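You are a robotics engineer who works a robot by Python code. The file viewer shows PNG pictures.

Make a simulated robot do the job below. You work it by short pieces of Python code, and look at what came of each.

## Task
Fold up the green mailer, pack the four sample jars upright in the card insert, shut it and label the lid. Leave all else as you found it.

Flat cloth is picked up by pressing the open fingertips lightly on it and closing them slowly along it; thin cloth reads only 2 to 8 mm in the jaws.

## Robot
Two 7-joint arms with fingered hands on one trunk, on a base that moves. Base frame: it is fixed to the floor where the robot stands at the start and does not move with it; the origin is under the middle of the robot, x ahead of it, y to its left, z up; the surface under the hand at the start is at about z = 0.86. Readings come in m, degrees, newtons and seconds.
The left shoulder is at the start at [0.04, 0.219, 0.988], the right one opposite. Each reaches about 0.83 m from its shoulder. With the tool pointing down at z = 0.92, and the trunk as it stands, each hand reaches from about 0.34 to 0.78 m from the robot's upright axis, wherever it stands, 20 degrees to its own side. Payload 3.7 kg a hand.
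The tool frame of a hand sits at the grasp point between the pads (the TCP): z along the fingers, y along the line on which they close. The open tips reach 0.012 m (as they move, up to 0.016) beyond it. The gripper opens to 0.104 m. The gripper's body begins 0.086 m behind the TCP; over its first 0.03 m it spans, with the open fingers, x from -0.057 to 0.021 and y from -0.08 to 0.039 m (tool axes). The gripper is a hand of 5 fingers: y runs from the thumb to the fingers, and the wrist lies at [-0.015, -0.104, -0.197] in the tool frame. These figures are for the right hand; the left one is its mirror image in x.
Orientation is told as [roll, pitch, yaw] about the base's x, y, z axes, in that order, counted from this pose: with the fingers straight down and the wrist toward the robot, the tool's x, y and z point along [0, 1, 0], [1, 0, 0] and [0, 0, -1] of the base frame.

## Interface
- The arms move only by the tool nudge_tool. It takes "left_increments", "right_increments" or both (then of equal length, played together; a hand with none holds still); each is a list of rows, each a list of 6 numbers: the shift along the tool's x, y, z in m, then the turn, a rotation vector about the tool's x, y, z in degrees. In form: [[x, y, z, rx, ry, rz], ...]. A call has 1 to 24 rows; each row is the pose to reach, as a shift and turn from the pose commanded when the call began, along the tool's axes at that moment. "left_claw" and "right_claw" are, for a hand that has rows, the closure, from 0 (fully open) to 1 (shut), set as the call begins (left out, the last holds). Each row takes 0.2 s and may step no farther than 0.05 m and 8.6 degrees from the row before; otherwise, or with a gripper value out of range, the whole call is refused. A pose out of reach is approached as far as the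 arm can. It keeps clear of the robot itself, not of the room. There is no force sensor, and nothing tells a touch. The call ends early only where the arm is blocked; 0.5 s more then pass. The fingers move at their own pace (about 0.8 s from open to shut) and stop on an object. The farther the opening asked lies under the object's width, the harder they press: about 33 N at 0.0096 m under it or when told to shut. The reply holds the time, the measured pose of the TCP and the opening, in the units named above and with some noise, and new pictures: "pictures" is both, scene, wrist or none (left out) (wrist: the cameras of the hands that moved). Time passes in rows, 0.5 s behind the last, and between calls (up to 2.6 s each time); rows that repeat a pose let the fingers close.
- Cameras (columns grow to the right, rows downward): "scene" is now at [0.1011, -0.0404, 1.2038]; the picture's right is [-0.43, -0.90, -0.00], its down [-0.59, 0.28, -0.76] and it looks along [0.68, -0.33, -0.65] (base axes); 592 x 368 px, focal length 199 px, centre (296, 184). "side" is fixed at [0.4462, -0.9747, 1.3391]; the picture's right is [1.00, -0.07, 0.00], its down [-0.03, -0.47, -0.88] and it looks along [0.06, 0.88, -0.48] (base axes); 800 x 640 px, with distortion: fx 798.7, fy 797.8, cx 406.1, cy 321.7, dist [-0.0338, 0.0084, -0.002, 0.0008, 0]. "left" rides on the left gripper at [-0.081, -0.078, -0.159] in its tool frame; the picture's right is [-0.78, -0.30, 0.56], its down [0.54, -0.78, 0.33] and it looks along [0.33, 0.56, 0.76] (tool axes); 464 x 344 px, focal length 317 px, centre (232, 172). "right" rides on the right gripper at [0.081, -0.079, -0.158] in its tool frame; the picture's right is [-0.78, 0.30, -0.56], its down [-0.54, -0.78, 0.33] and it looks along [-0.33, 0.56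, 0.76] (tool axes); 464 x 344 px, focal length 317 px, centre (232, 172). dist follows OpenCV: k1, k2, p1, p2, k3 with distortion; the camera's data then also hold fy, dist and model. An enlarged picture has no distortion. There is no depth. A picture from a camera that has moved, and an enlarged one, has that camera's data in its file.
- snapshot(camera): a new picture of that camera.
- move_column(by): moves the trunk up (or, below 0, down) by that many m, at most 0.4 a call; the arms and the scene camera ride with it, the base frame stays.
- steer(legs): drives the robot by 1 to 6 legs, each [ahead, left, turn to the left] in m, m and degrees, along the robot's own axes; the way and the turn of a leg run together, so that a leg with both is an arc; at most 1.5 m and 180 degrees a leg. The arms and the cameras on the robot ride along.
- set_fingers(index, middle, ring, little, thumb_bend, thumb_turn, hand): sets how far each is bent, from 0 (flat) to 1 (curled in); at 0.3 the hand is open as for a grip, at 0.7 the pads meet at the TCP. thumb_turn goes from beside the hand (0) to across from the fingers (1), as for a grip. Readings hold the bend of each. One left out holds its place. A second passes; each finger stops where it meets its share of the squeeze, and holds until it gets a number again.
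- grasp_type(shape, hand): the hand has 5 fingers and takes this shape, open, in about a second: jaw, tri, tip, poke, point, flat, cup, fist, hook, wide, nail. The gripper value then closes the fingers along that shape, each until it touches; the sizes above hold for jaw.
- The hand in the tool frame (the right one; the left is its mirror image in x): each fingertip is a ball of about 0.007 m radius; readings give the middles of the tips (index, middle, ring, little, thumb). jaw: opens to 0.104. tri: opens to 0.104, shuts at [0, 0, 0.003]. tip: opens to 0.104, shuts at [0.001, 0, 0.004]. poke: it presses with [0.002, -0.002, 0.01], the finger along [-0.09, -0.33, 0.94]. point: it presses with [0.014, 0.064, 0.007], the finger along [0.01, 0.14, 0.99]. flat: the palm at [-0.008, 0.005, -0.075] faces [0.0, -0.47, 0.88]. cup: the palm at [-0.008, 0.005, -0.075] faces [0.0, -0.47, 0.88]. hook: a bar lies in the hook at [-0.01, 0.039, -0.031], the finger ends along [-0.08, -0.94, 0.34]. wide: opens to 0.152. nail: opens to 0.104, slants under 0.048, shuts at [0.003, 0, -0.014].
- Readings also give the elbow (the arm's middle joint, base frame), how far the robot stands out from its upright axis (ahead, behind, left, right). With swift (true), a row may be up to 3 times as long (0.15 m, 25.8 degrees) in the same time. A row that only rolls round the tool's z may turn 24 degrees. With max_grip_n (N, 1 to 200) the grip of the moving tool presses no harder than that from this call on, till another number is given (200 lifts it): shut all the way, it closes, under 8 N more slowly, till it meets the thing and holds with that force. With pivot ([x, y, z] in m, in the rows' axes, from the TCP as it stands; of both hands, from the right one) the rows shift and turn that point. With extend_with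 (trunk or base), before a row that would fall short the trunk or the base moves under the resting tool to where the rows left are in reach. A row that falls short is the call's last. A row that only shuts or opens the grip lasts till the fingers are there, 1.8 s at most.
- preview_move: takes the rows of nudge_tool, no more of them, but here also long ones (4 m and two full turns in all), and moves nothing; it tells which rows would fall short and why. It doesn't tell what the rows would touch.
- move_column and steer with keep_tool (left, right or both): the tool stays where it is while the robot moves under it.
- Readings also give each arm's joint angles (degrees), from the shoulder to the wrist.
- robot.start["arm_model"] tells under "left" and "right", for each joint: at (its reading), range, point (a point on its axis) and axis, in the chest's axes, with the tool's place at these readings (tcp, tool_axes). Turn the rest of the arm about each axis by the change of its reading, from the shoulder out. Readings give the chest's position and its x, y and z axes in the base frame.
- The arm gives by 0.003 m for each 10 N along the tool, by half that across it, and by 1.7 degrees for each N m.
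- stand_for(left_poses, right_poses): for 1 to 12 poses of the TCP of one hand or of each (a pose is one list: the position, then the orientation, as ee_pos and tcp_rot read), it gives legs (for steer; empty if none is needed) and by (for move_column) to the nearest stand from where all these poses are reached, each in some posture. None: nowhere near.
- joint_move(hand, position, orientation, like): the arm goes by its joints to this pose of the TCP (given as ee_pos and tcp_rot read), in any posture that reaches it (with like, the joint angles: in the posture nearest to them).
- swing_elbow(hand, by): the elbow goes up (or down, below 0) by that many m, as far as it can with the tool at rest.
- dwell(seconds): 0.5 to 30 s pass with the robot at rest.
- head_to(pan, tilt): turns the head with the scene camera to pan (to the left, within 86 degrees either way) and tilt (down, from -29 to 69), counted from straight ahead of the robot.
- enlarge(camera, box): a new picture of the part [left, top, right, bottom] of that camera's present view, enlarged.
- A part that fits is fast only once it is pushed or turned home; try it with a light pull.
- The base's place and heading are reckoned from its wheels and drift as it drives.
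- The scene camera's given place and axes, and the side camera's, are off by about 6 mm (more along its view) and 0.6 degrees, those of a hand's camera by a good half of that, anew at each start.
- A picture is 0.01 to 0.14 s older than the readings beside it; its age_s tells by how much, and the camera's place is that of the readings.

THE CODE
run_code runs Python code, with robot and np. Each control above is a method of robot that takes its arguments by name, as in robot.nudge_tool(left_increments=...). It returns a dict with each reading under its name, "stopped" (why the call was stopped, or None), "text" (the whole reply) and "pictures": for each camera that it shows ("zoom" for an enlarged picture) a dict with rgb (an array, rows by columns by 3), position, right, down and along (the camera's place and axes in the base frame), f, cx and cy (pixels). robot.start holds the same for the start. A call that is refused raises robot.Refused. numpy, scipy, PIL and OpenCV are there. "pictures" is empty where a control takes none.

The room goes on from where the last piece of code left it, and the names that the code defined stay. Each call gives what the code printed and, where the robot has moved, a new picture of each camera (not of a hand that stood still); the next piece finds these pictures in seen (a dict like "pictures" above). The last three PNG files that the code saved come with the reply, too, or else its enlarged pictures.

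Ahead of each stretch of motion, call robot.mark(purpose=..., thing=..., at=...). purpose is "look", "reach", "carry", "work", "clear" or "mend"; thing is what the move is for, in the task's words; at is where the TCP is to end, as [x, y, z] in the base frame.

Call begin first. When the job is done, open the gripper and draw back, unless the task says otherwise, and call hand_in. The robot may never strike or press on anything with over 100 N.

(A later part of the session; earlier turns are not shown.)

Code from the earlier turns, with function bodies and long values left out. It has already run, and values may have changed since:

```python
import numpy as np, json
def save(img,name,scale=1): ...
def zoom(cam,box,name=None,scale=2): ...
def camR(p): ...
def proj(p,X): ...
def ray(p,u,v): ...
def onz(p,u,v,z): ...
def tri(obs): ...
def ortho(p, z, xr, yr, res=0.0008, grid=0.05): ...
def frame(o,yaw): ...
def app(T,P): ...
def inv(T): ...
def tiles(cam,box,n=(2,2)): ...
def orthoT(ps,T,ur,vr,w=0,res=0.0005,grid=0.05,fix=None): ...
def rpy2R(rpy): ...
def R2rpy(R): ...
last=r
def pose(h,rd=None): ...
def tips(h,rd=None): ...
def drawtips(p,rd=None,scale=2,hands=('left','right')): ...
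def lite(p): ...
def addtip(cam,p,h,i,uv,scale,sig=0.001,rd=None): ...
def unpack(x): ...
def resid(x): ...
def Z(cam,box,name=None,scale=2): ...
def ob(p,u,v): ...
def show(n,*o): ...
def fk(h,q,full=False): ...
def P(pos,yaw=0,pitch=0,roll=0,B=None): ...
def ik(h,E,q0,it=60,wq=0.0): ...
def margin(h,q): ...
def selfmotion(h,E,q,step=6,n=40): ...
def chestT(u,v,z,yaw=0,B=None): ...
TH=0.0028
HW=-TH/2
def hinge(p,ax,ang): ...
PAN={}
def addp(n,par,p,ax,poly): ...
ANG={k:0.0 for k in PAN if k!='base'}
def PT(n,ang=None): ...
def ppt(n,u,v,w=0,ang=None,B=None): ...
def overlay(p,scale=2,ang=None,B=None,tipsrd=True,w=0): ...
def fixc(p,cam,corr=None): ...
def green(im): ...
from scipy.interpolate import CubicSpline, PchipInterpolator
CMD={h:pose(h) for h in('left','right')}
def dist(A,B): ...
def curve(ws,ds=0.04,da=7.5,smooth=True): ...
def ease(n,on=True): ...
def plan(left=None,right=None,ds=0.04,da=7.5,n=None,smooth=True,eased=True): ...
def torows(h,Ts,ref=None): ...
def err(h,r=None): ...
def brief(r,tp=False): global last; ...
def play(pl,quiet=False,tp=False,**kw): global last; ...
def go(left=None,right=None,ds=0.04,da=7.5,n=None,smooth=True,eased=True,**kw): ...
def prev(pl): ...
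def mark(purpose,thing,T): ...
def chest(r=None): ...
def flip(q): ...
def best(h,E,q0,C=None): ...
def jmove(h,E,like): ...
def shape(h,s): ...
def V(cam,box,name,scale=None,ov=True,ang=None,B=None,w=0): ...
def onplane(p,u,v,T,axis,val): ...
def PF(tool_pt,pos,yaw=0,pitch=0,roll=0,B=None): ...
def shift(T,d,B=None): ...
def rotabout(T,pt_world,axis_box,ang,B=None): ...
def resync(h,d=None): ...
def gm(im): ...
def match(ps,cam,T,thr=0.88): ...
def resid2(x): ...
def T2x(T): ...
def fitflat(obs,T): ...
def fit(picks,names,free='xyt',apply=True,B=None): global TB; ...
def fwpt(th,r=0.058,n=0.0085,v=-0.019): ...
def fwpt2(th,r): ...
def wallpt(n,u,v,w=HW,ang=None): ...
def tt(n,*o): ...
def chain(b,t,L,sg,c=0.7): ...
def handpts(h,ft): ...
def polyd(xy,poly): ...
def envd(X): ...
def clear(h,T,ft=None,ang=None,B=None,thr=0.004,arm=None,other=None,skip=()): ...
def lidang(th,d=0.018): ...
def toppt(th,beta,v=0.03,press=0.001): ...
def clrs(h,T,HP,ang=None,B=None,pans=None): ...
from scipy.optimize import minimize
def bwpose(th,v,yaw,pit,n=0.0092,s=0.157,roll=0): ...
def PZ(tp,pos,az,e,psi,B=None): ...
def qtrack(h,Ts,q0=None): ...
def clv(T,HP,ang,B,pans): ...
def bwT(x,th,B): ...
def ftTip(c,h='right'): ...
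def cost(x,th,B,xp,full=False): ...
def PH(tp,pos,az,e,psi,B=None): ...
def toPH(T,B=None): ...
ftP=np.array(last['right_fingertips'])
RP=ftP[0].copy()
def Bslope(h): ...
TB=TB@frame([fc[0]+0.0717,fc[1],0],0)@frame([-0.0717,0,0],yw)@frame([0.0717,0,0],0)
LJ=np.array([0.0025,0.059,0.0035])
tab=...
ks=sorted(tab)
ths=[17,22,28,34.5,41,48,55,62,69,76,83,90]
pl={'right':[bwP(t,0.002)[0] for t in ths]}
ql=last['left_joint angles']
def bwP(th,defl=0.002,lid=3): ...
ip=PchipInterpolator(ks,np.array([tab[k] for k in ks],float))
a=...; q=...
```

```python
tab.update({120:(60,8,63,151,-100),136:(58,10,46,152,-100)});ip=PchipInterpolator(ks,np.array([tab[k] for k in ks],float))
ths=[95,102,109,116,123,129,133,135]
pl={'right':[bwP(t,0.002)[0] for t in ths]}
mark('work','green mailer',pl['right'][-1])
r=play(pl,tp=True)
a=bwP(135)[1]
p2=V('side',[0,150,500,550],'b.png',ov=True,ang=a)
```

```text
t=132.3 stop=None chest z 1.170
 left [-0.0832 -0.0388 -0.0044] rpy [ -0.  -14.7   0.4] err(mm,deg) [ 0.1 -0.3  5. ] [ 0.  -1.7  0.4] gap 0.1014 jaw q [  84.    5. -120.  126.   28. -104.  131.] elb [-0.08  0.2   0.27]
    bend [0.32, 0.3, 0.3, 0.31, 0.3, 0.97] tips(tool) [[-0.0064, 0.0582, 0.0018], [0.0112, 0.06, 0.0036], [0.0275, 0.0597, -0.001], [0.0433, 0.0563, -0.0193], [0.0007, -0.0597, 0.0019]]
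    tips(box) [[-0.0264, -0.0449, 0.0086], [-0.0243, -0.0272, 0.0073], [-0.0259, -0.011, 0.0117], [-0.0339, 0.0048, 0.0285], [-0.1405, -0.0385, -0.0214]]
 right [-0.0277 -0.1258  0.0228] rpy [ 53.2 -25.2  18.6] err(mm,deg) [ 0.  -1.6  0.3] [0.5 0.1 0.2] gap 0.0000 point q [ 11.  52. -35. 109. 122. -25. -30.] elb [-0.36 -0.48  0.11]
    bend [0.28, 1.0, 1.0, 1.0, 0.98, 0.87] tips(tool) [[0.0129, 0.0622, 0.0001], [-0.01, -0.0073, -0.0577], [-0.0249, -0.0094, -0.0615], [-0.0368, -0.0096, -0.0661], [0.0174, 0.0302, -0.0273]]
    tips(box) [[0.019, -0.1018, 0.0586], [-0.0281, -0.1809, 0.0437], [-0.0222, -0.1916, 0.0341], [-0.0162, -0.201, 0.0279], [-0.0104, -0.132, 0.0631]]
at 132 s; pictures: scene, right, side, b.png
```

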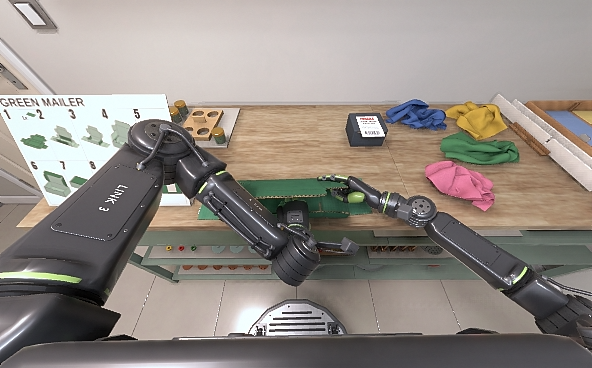

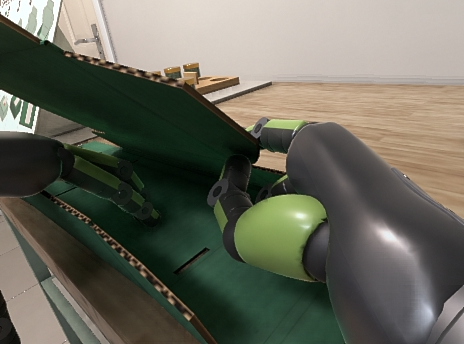

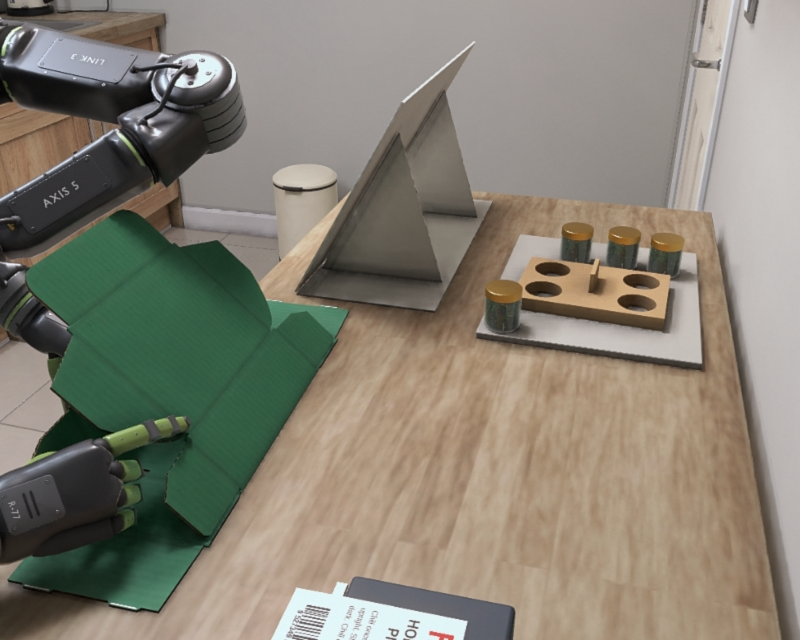

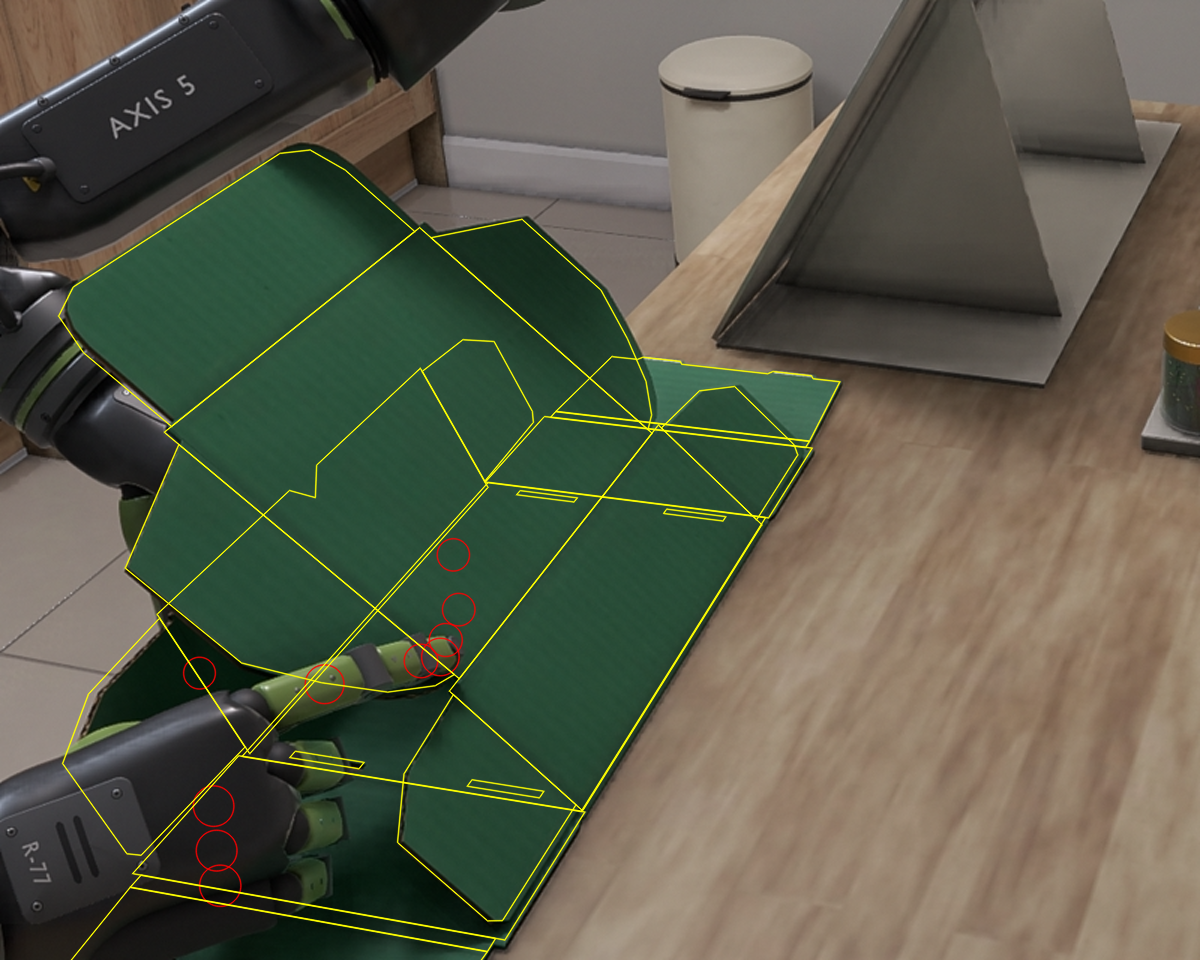

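```python
robot.dwell(seconds=6)
ths=[131,124,117,110,103,96,89,82,76]
pl={'right':[bwP(t,0.0)[0] for t in ths]}
mark('clear','green mailer',pl['right'][-1])
r=play(pl,tp=True)
a=bwP(76)[1]
p2=V('side',[50,100,650,580],'b.png',ov=True,ang=a)
p3=V('right',[140,60,340,260],'a.png',ov='t')
```

```text
t=140.6 stop=None chest z 1.171
 left [-0.0825 -0.0389 -0.0042] rpy [  0.  -14.7   0.2] err(mm,deg) [ 0.7 -0.4  5.2] [ 0.  -1.7  0.2] gap 0.1011 jaw q [  85.    5. -120.  126.   28. -104.  131.] elb [-0.08  0.2   0.27]
    bend [0.32, 0.3, 0.3, 0.31, 0.3, 0.97] tips(tool) [[-0.0064, 0.0582, 0.0018], [0.0112, 0.06, 0.0036], [0.0275, 0.0597, -0.001], [0.0433, 0.0563, -0.0193], [0.0007, -0.0597, 0.0019]]
    tips(box) [[-0.0258, -0.0452, 0.0088], [-0.0236, -0.0276, 0.0075], [-0.0251, -0.0113, 0.0119], [-0.0331, 0.0045, 0.0287], [-0.1398, -0.0384, -0.0212]]
 right [ 0.0367 -0.1172  0.0859] rpy [88.7 24.7 14.7] err(mm,deg) [-0.9 -2.4 -1.1] [-0.   0.3 -0.1] gap 0.0962 point q [ 42.  51. -57.  94. 133. -38.  32.] elb [-0.26 -0.48  0.16]
    bend [0.29, 1.0, 1.0, 1.0, 0.99, 0.87] tips(tool) [[0.0145, 0.0635, 0.0006], [-0.01, -0.0073, -0.0577], [-0.0249, -0.0094, -0.0615], [-0.0368, -0.0096, -0.0661], [0.0178, 0.0312, -0.0274]]
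    tips(box) [[0.0982, -0.1001, 0.0725], [0.0415, -0.1758, 0.0811], [0.0347, -0.1818, 0.0685], [0.031, -0.1878, 0.0578], [0.0784, -0.1341, 0.0896]]
at 141 s; pictures: scene, right, side, b.png, a.png
```

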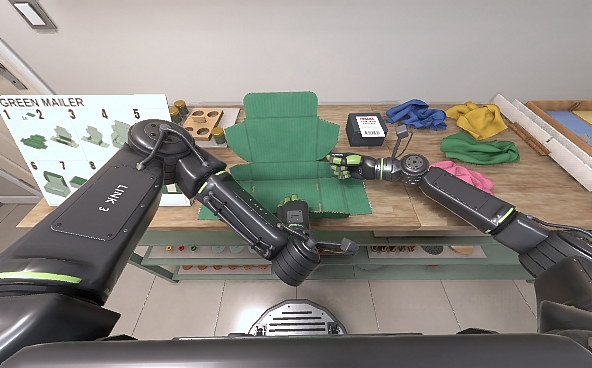

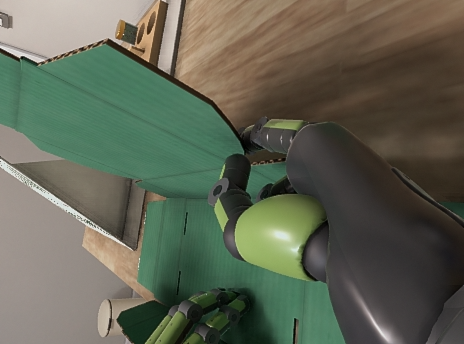

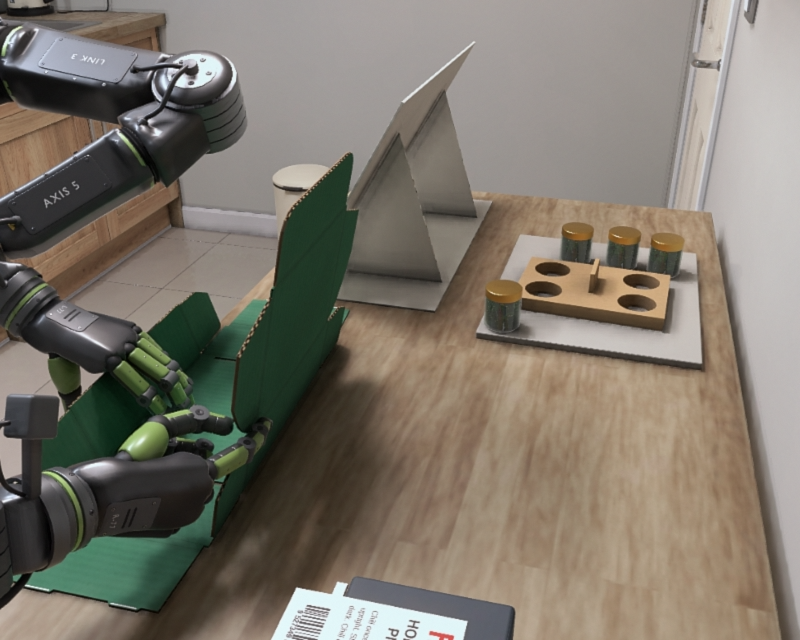

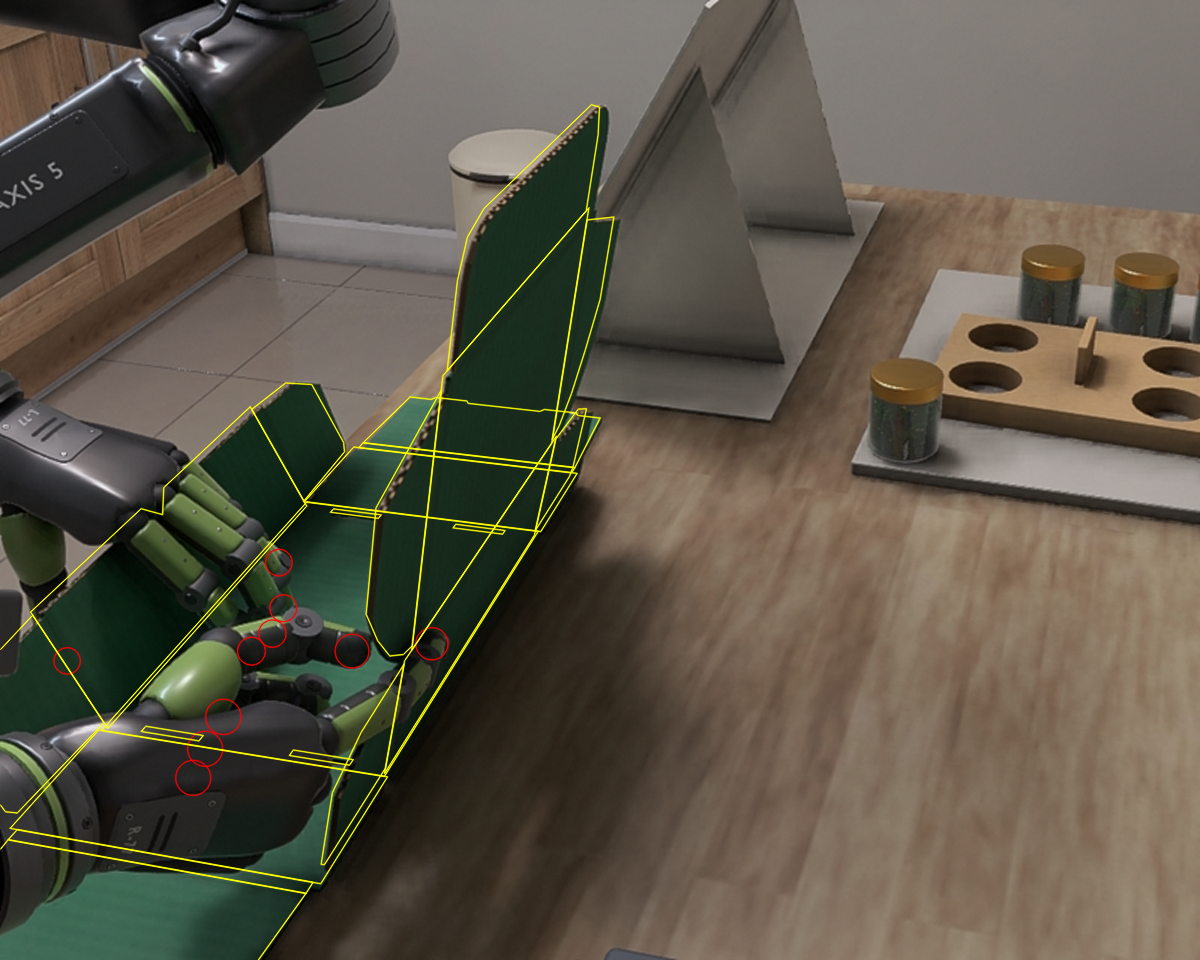

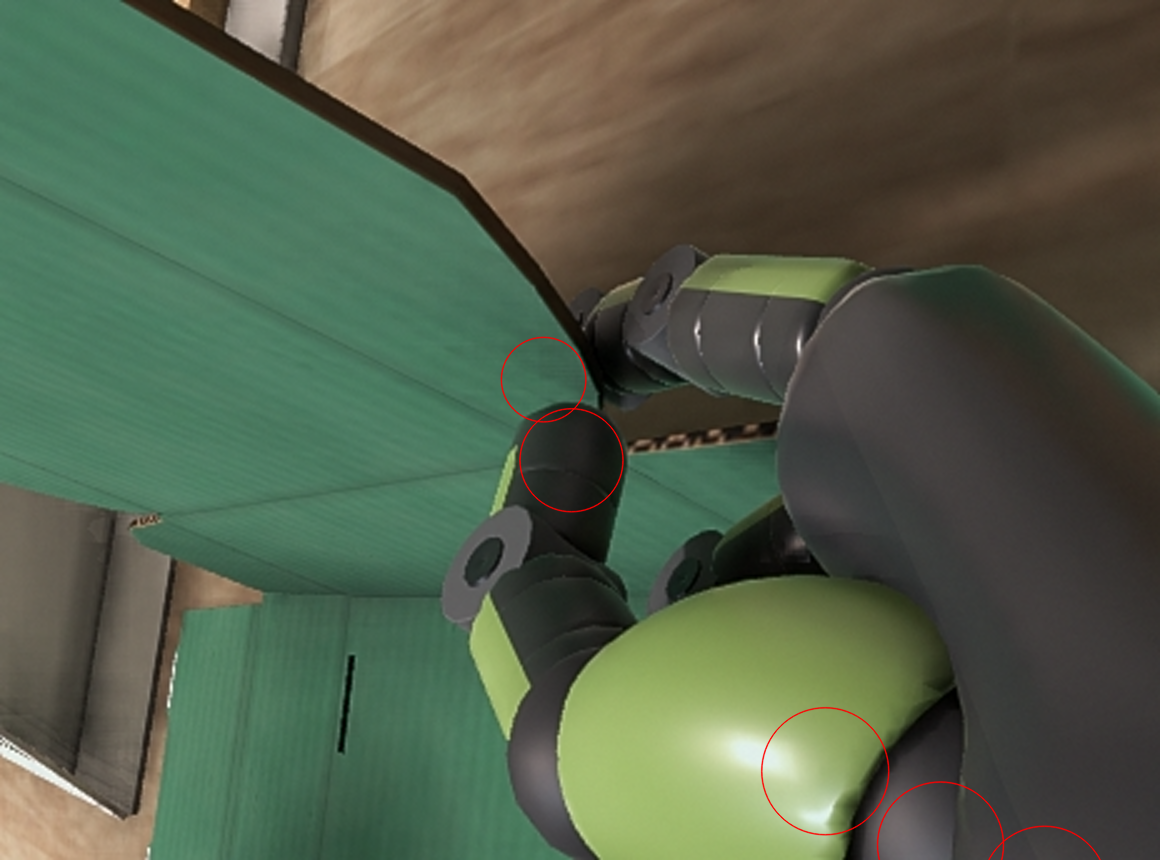

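```python
def earpt(name,eps,wall,l=0.05,r=0.027,n=0.0084):
    su=1 if name[0]=='b' else -1;sv=1 if name[2]=='L' else -1
    a={name:eps,('bw' if su>0 else 'fw'):wall}
    return app(PT(name,a),[su*(0.0717+r),sv*(0.1051+l),HW-n]),a
ALLP=list(PAN)
def pen_of(h,T,HP,a,touch=(),B=None,other=None,thr=0.007,tipname='index3',pans=None):
    Pp,R_,N_=HP;X=app(T,Pp);ds=envd(X);B=TB if B is None else B
    for n in (pans or ALLP):
        d=PAN[n];L=app(inv(B@PT(n,a)),X)
        if np.abs(L[:,2]).min()>0.06: continue
        ds[n]=np.hypot(polyd(L[:,:2],d['poly']),np.maximum(0,abs(L[:,2]-HW)-TH/2))
    if other is not None: ds['HAND']=(np.linalg.norm(X[:,None]-other[0][None],axis=2)-other[1]).min(1)
    pen=0
    for n,d in ds.items():
        t=np.full(len(d),0.022 if n in('label','disp','card','HAND','tray') or n[:3]=='jar' else thr)
        if n in touch: t[N_==tipname]=-0.0008;t[N_==tipname[:-1]+'2']=0.001;t[N_==tipname[:-1]+'1']=0.002
        pen+=(max(0,(t-d+R_).max())*1000)**2
    return pen
def oth(h,T=None,ft=None):
    P2,R2,_=handpts(h,last[h+'_fingertips'] if ft is None else ft);return app(pose(h) if T is None else T,P2)[::2],R2[::2]
def att(h,tp,HP,stages,x0,touch,other=None,pref=None,pans=None,B=None,wp=(20,20,30),q=None,show=True,tipname='index3',ft=None):
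    """stages: list of (pos,ang); returns hand attitudes (az,e,psi) that keep the rest of the hand clear"""
    out=[];x=np.array(x0,float);q=last[h+'_joint angles'] if q is None else q
    for pos,a in stages:
        xp=x.copy()
        f=lambda x:pen_of(h,PH(tp,pos,*x,B),HP,a,touch,B,other,tipname=tipname,pans=pans)+np.sum(((x-xp)/[10,10,14])**2)+(0 if pref is None else np.sum(((x-pref)/wp)**2))
        x=minimize(f,xp,method='Powell',options=dict(maxfev=250,xtol=0.05,ftol=0.01)).x;out.append(x);T=PH(tp,pos,*x,B);q,e=ik(h,inv(chest())@T,q)
        if show: print({k:round(float(v)) for k,v in a.items()},np.round(pos,3),np.round(x),np.round(q),'' if e<1e-3 else 'IK%.3f'%e,clear(h,T,ft,ang=a,B=B,arm=q,thr=0.005,other=(('left' if h=='right' else 'right'),pose('left' if h=='right' else 'right'),None)))
    return np.array(out)
ANG.update(bw=68,lid=1,fw=67)
ftP=np.array(last['right_fingertips']);RP=np.array([0.0145,0.063,0.0003]);ftP[0]=RP;HPP=handpts('right',ftP)
st=[earpt('beR',e,w) for e,w in [(-12,66),(0,68),(30,70),(60,70),(90,70),(120,66),(145,60),(165,55)]]
xs=att('right',RP,HPP,st,[75,35,40],('beR',),oth('left'),pref=np.array([65,35,40]),pans=['bw','lid','beR','lfR','swR','iwR','feR','fw','base'])
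```

```text
{'beR': -12, 'bw': 66} [ 0.1   -0.152  0.016] [73. 35. 40.] [ 48.  47. -53.  77. 112. -59. -28.]  beR:index2-8,index3-7
{'beR': 0, 'bw': 68} [ 0.09  -0.155  0.02 ] [88. 33. 52.] [ 54.  40. -55.  61. 118. -76. -34.]  beR:index2-1,index3-0
{'beR': 30, 'bw': 70} [ 0.064 -0.153  0.03 ] [83. 33. 50.] [ 49.  48. -53.  77. 118. -68. -27.]  beR:index2+5,index3-0
{'beR': 60, 'bw': 70} [ 0.044 -0.137  0.037] [80. 34. 48.] [ 46.  52. -53.  89. 115. -60. -20.]  beR:index3-0
{'beR': 90, 'bw': 70} [ 0.034 -0.113  0.041] [77. 34. 47.] [ 45.  54. -55.  96. 111. -53. -13.]  beR:index3-0
{'beR': 120, 'bw': 66} [ 0.039 -0.087  0.043] [74. 34. 45.] [ 47.  52. -57.  99. 105. -49.  -7.]  beR:index3-1
{'beR': 145, 'bw': 60} [ 0.054 -0.069  0.04 ] [72. 34. 44.] [ 48.  48. -59.  98. 101. -47.  -3.]  beR:index3-1
{'beR': 165, 'bw': 55} [ 0.07  -0.059  0.033] [71. 34. 44.] [ 49.  45. -60.  95.  99. -46.  -2.]  beR:index3-0
at 141 s; pictures: none, as the robot has not moved
```

```python
W=[PH(RP,[0.108,-0.128,0.070],74,19,102),PH(RP,[0.112,-0.165,0.060],84,27,80),PH(RP,[0.108,-0.170,0.036],93,32,58),PH(RP,[0.104,-0.157,0.026],94,32,55)]
pl=plan(right=W,ds=0.02,da=8)
for T in pl['right']: print(np.round(app(inv(TB)@T,RP),3),'|62',clear('right',T,ftP,ang={'bw':62},thr=0.004),'|70',clear('right',T,ftP,ang={'bw':70},thr=0.004))
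prev(pl)
```

```text
[ 0.101 -0.105  0.073] |62 lfR:index2+0,index3+1 |70 lid:index3+1; lfR:index2-6,index3-6
[ 0.106 -0.12   0.072] |62 lfR:index3-4 |70 lfR:index3-1
[ 0.109 -0.133  0.07 ] |62 lfR:index3+3 |70 
[ 0.111 -0.144  0.068] |62  |70 
[ 0.112 -0.155  0.066] |62  |70 
[ 0.112 -0.163  0.062] |62  |70 
[ 0.112 -0.167  0.058] |62  |70 
[ 0.113 -0.17   0.053] |62  |70 
[ 0.112 -0.171  0.046] |62  |70 
[ 0.109 -0.171  0.038] |62  |70 
[ 0.106 -0.164  0.03 ] |62  |70 
[ 0.104 -0.157  0.026] |62  |70 
12 rows; every row is in reach
right fingertips at the last pose, as now bent (base frame): [[0.354, -0.461, 0.889], [0.33, -0.549, 0.909], [0.337, -0.561, 0.902], [0.344, -0.571, 0.897], [0.336, -0.493, 0.909]]
at 141 s; pictures: scene, side
```

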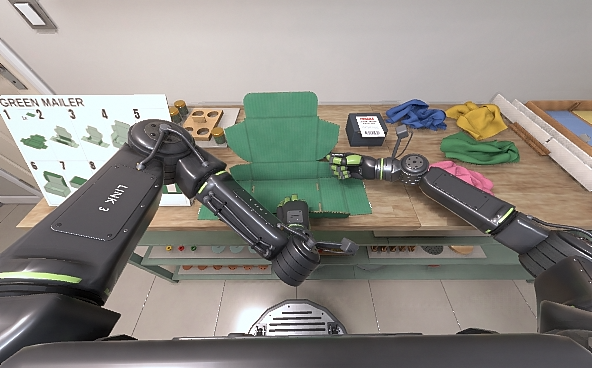

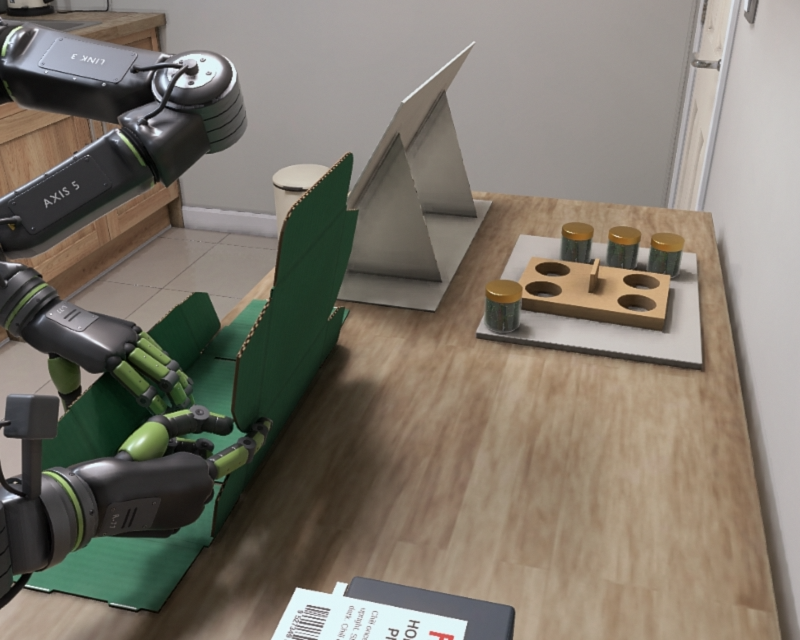

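```python
W[0]=PH(RP,[0.113,-0.122,0.068],74,19,103);W[1]=PH(RP,[0.115,-0.165,0.058],84,27,80)
mark('reach','green mailer',W[-1])
r=go(right=W,ds=0.02,da=8,tp=True)
p2=V('side',[50,100,650,580],'b.png',ov=True)
```

```text
t=143.5 stop=None chest z 1.172
 left [-0.0827 -0.039  -0.0045] rpy [  0.  -14.7   0.2] err(mm,deg) [ 0.5 -0.5  4.9] [ 0.  -1.7  0.2] gap 0.1010 jaw q [  84.    5. -120.  126.   27. -104.  131.] elb [-0.08  0.2   0.27]
    bend [0.32, 0.3, 0.3, 0.31, 0.3, 0.97] tips(tool) [[-0.0064, 0.0582, 0.0018], [0.0112, 0.06, 0.0036], [0.0275, 0.0597, -0.001], [0.0433, 0.0563, -0.0193], [0.0007, -0.0597, 0.0019]]
    tips(box) [[-0.026, -0.0452, 0.0085], [-0.0238, -0.0276, 0.0072], [-0.0253, -0.0113, 0.0116], [-0.0333, 0.0045, 0.0284], [-0.14, -0.0384, -0.0215]]
 right [ 0.0765 -0.2139  0.015 ] rpy [44.4 -3.3 53.7] err(mm,deg) [ 0.8 -0.4  2.5] [ 0.2  0.3 -0. ] gap 0.0962 point q [ 60.  32. -56.  44. 119. -87. -40.] elb [-0.16 -0.4   0.18]
    bend [0.29, 1.0, 1.0, 1.0, 0.99, 0.87] tips(tool) [[0.0145, 0.0635, 0.0006], [-0.01, -0.0073, -0.0577], [-0.0249, -0.0094, -0.0615], [-0.0368, -0.0096, -0.0661], [0.0178, 0.0312, -0.0274]]
    tips(box) [[0.105, -0.1569, 0.0284], [0.1092, -0.2495, 0.0487], [0.119, -0.2588, 0.0409], [0.1285, -0.2656, 0.0359], [0.099, -0.1941, 0.0488]]
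at 143 s; pictures: scene, right, side, b.png
```

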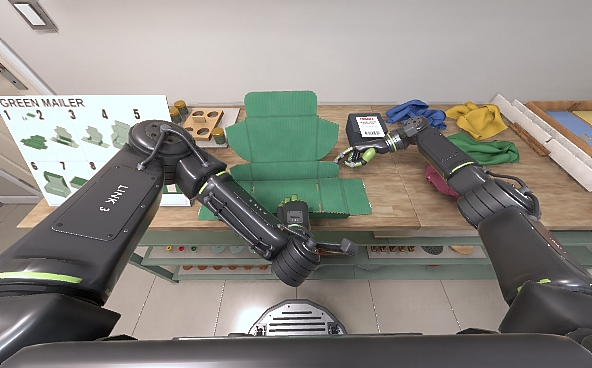

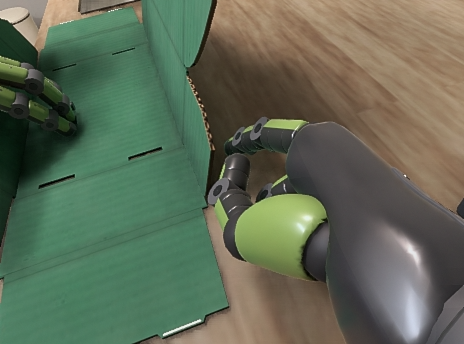

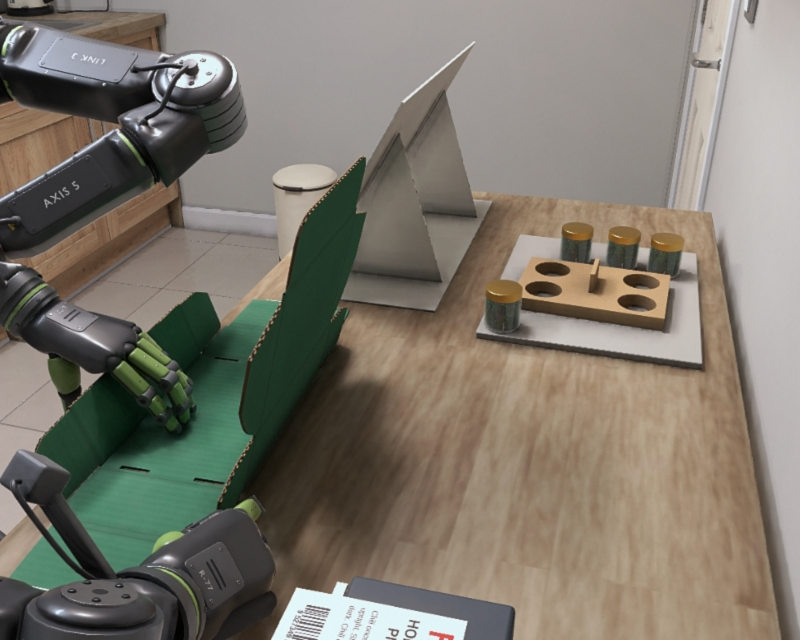

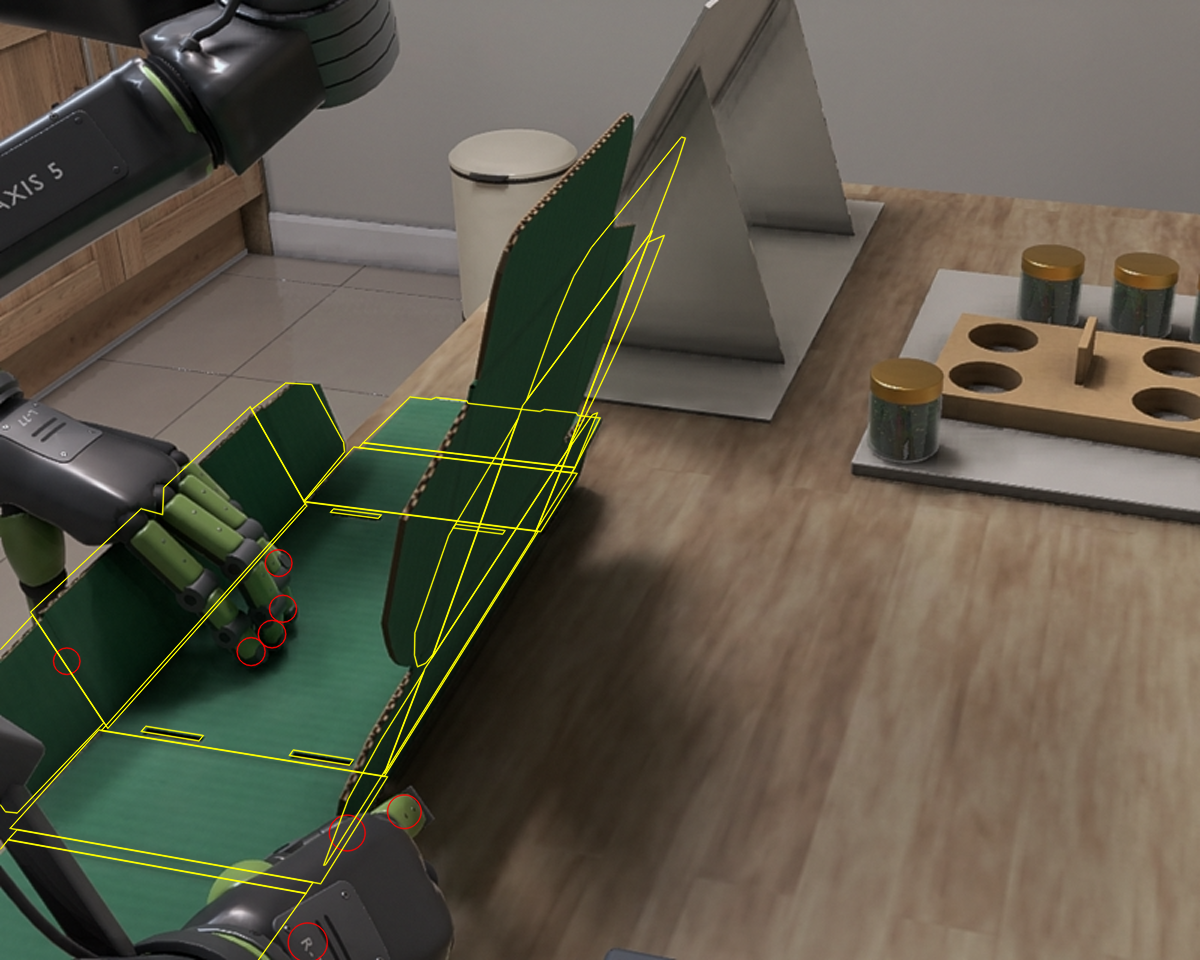

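```python
p3=V('right',[0,0,300,344],'a.png',ov=False)
pk=[(p2,474,383,'lid',0.2796,-0.0971,-0.0014),(p2,403,518,'lfR',0.2523,-0.1561,-0.0014),(p2,633,226,'lfL',0.2523,0.1561,-0.0014),(p2,630,114,'tuck',0.3416,0.0707,-0.0014),(p2,409,670,'bw',0.1399,-0.1051,-0.0014),(p2,386,620,'lfR',0.2022,-0.1561,-0.0014)]
fit(pk,['bw','lid','lfR'],free='')
save(overlay(p3,2.5),'a.png')
```

```text
base {} in TW [-0.0599  0.0239  1.3441] {'bw': 74.9, 'lid': -0.3, 'lfR': -0.3} res mm [ 0.2  1.   0.7 -0.3  0.2 -1.8 -0.8  0.8  0.4 -3.3 -0.6 -0. ]
at 143 s; pictures: a.png
```

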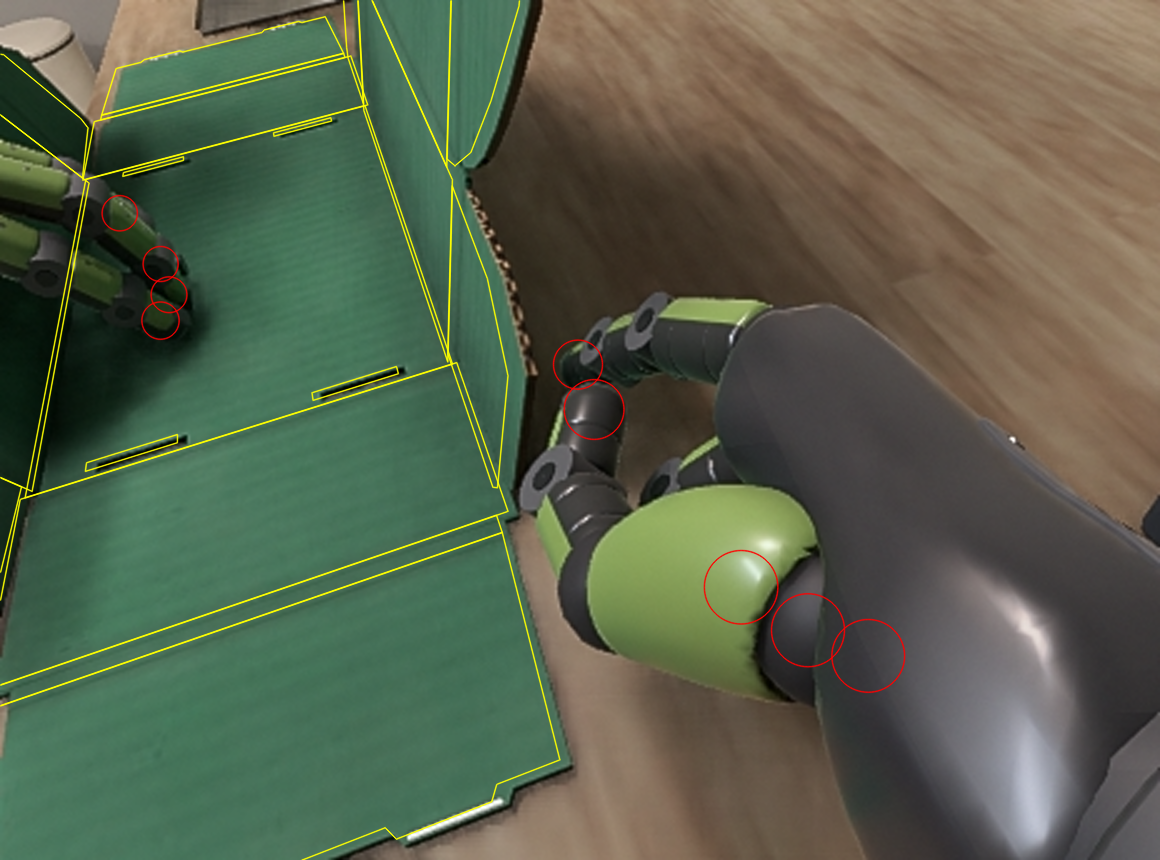

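```python
resync('right',[0,0,1.5])
def earpath(h,tp,name,eps,walls,atts,l=0.05,r=0.03,n=0.0084):
    k=np.array([a[0] for a in atts],float);ipa=PchipInterpolator(k,np.array([a[1:] for a in atts],float));out=[]
    for e in eps:
        w=np.interp(e,*zip(*walls));pos,a=earpt(name,e,w,l,np.interp(e,*zip(*r)) if np.ndim(r) else r,n)
        out.append((PH(tp,pos,*ipa(np.clip(e,k[0],k[-1]))),a))
    return out
EP=earpath('right',RP,'beR',[-4,10,28,48,68,88,108,126,141,152,158],[(0,75),(100,75),(130,71),(160,64)],[(0,91,32,54),(60,81,34,48),(120,74,34,45),(160,71,34,44)],r=[(0,0.031),(90,0.028)])
for T,a in EP: print(a,clear('right',T,ftP,ang=a,thr=0.004,other=('left',pose('left'),None)))
pl={'right':[T for T,a in EP]}
mark('work','green mailer',pl['right'][-1])
r=play(pl,tp=True)
a=EP[-1][1]
p1=V('scene',[230,130,390,240],'a.png',ov=True,ang=a)
p3=V('right',[100,0,380,220],'c.png',ov=True,ang=a)
```

```text
{'beR': -4, 'bw': np.float64(75.0)} beR:index2+2,index3+0
{'beR': 10, 'bw': np.float64(75.0)} beR:index3+0
{'beR': 28, 'bw': np.float64(75.0)} beR:index3-0
{'beR': 48, 'bw': np.float64(75.0)} beR:index3-0
{'beR': 68, 'bw': np.float64(75.0)} beR:index3+0
{'beR': 88, 'bw': np.float64(75.0)} beR:index3-0
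{'beR': 108, 'bw': np.float64(73.93333333333334)} beR:index3+0
{'beR': 126, 'bw': np.float64(71.53333333333333)} beR:index3-0
{'beR': 141, 'bw': np.float64(68.43333333333334)} beR:index3+0
{'beR': 152, 'bw': np.float64(65.86666666666666)} beR:index3-0
{'beR': 158, 'bw': np.float64(64.46666666666667)} beR:index3-0
t=146.9 stop=None chest z 1.171
 left [-0.0831 -0.0389 -0.004 ] rpy [  0.  -14.8   0.3] err(mm,deg) [ 0.2 -0.4  5.4] [ 0.  -1.8  0.3] gap 0.1013 jaw q [  84.    5. -120.  126.   28. -104.  131.] elb [-0.08  0.2   0.27]
    bend [0.32, 0.3, 0.3, 0.31, 0.3, 0.97] tips(tool) [[-0.0064, 0.0582, 0.0018], [0.0112, 0.06, 0.0036], [0.0275, 0.0597, -0.001], [0.0433, 0.0563, -0.0193], [0.0007, -0.0597, 0.0019]]
    tips(box) [[-0.0263, -0.045, 0.0091], [-0.0242, -0.0274, 0.0078], [-0.0257, -0.0111, 0.0122], [-0.0338, 0.0046, 0.029], [-0.1403, -0.0384, -0.0211]]
 right [ 0.0195 -0.1102  0.0187] rpy [35.6 -7.5 37.7] err(mm,deg) [ 1.  -1.3 -0.6] [ 0.3 -0.2  0.1] gap 0.0001 point q [ 49.  47. -61.  97. 100. -44.  -2.] elb [-0.23 -0.47  0.17]
    bend [0.28, 1.0, 1.0, 1.0, 0.99, 0.87] tips(tool) [[0.0145, 0.0635, 0.0006], [-0.01, -0.0073, -0.0577], [-0.0249, -0.0094, -0.0615], [-0.0368, -0.0096, -0.0661], [0.0178, 0.0312, -0.0274]]
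    tips(box) [[0.0611, -0.0627, 0.0349], [0.035, -0.1509, 0.0585], [0.0427, -0.1631, 0.0527], [0.0504, -0.1727, 0.0495], [0.0415, -0.095, 0.0551]]
at 147 s; pictures: scene, right, side, a.png, c.png
```

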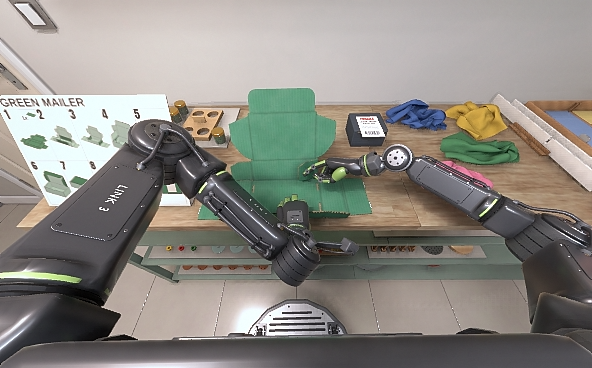

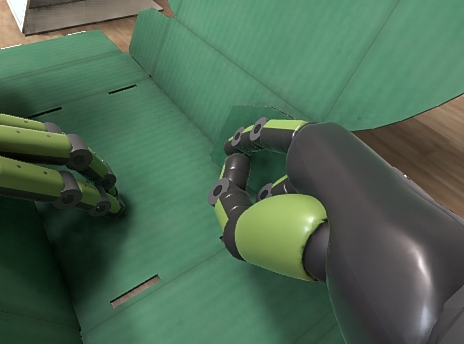

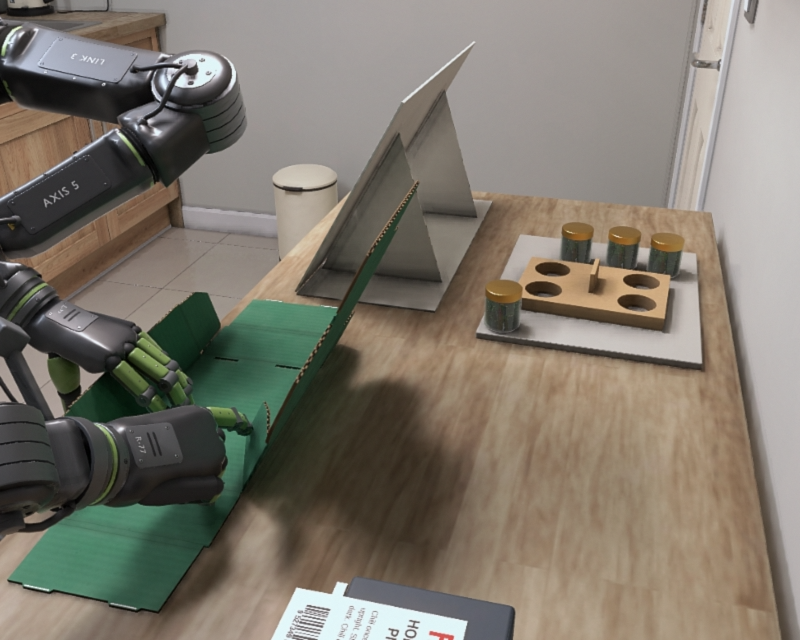

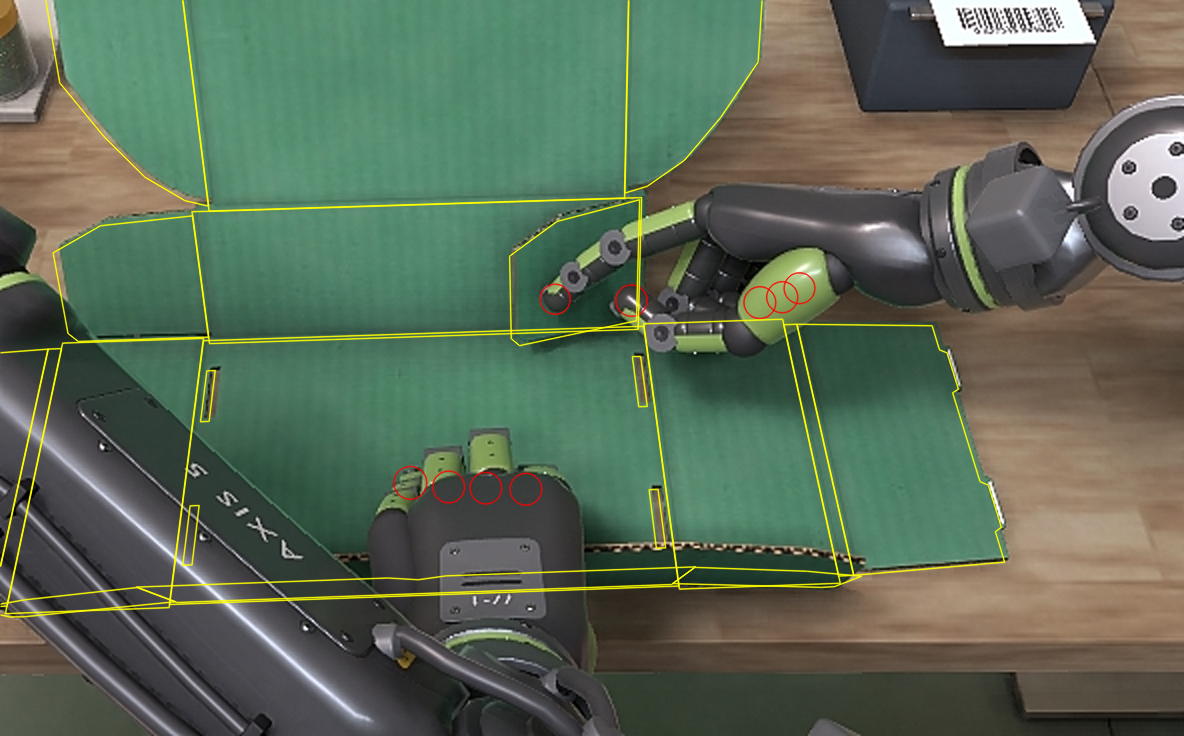

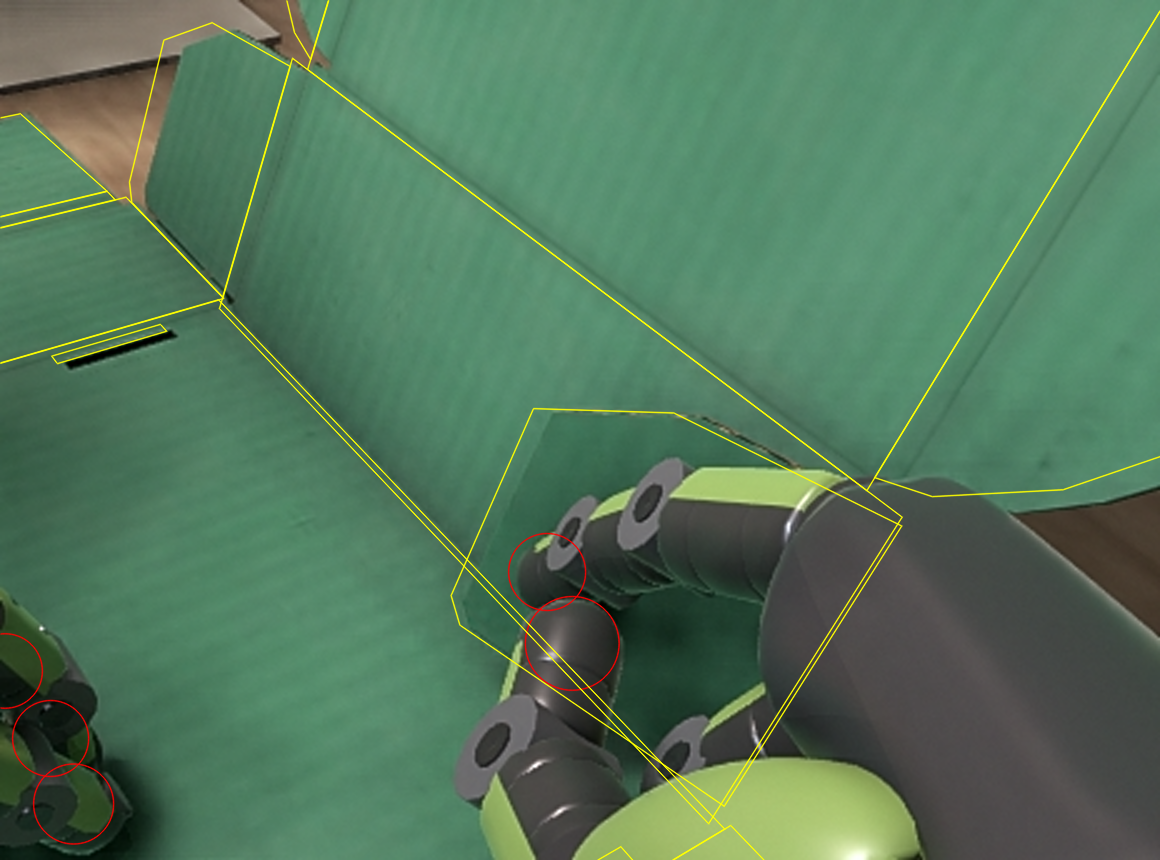

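```python
pk=[(p1,763,547,'feR',-0.1379,-0.1051,-0.0014)]
p2=V('side',[0,250,300,500],'b.png',ov=True,ang=a)
HL2=PF(LJ,[-0.022,0.004,0.0005],0,13);oL=oth('left',HL2)
st=[earpt('feR',e,w,0.048,0.033) for e,w in [(-14,73),(0,73),(30,74),(60,74),(90,74),(120,72),(145,68),(160,65)]]
ANG.update(beR=90,bw=66)
for x0 in ([70,40,10],):
    xs=att('right',RP,HPP,st,x0,('feR',),oL,pref=np.array([75,40,10]),pans=['bw','lid','beR','lfR','swR','iwR','feR','fw','base'])
for e in (150,160,170): print(e,clear('left',HL2,None,ang={'feR':e,'fw':66},thr=0.01,skip=('base','table')))
```

```text
{'feR': -14, 'fw': 73} [-0.1   -0.15   0.024] [71. 40. 10.] [ 36.  77. -59. 125. 102. -37. -35.]  feR:index2-8,index3-5
{'feR': 0, 'fw': 73} [-0.089 -0.153  0.028] [59. 27. -5.] [ 21.  82. -56. 127. 122. -12. -70.]  feR:index2+1,index3-0
{'feR': 30, 'fw': 74} [-0.065 -0.151  0.035] [62. 29. -2.] [ 31.  78. -58. 123. 112. -22. -56.]  feR:index3-0
{'feR': 60, 'fw': 74} [-0.045 -0.136  0.041] [65. 32.  0.] [ 38.  72. -59. 119. 105. -30. -45.]  feR:index3-1
{'feR': 90, 'fw': 74} [-0.035 -0.113  0.044] [67. 33.  2.] [ 42.  67. -61. 118.  99. -34. -37.]  feR:index3-1
{'feR': 120, 'fw': 72} [-0.038 -0.088  0.044] [68. 34.  3.] [ 45.  63. -63. 119.  92. -36. -28.]  feR:index3-0
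{'feR': 145, 'fw': 68} [-0.052 -0.071  0.042] [69. 35.  5.] [ 46.  62. -65. 122.  86. -37. -21.]  feR:index3-0; HAND:index3+9
{'feR': 160, 'fw': 65} [-0.064 -0.063  0.039] [75. 37.  4.] [ 48.  59. -65. 120.  90. -42. -27.]  feR:index3-0; HAND:index3+9
150 fw:palm+1
160 fw:palm+1
170 fw:palm+1
at 147 s; pictures: b.png
```

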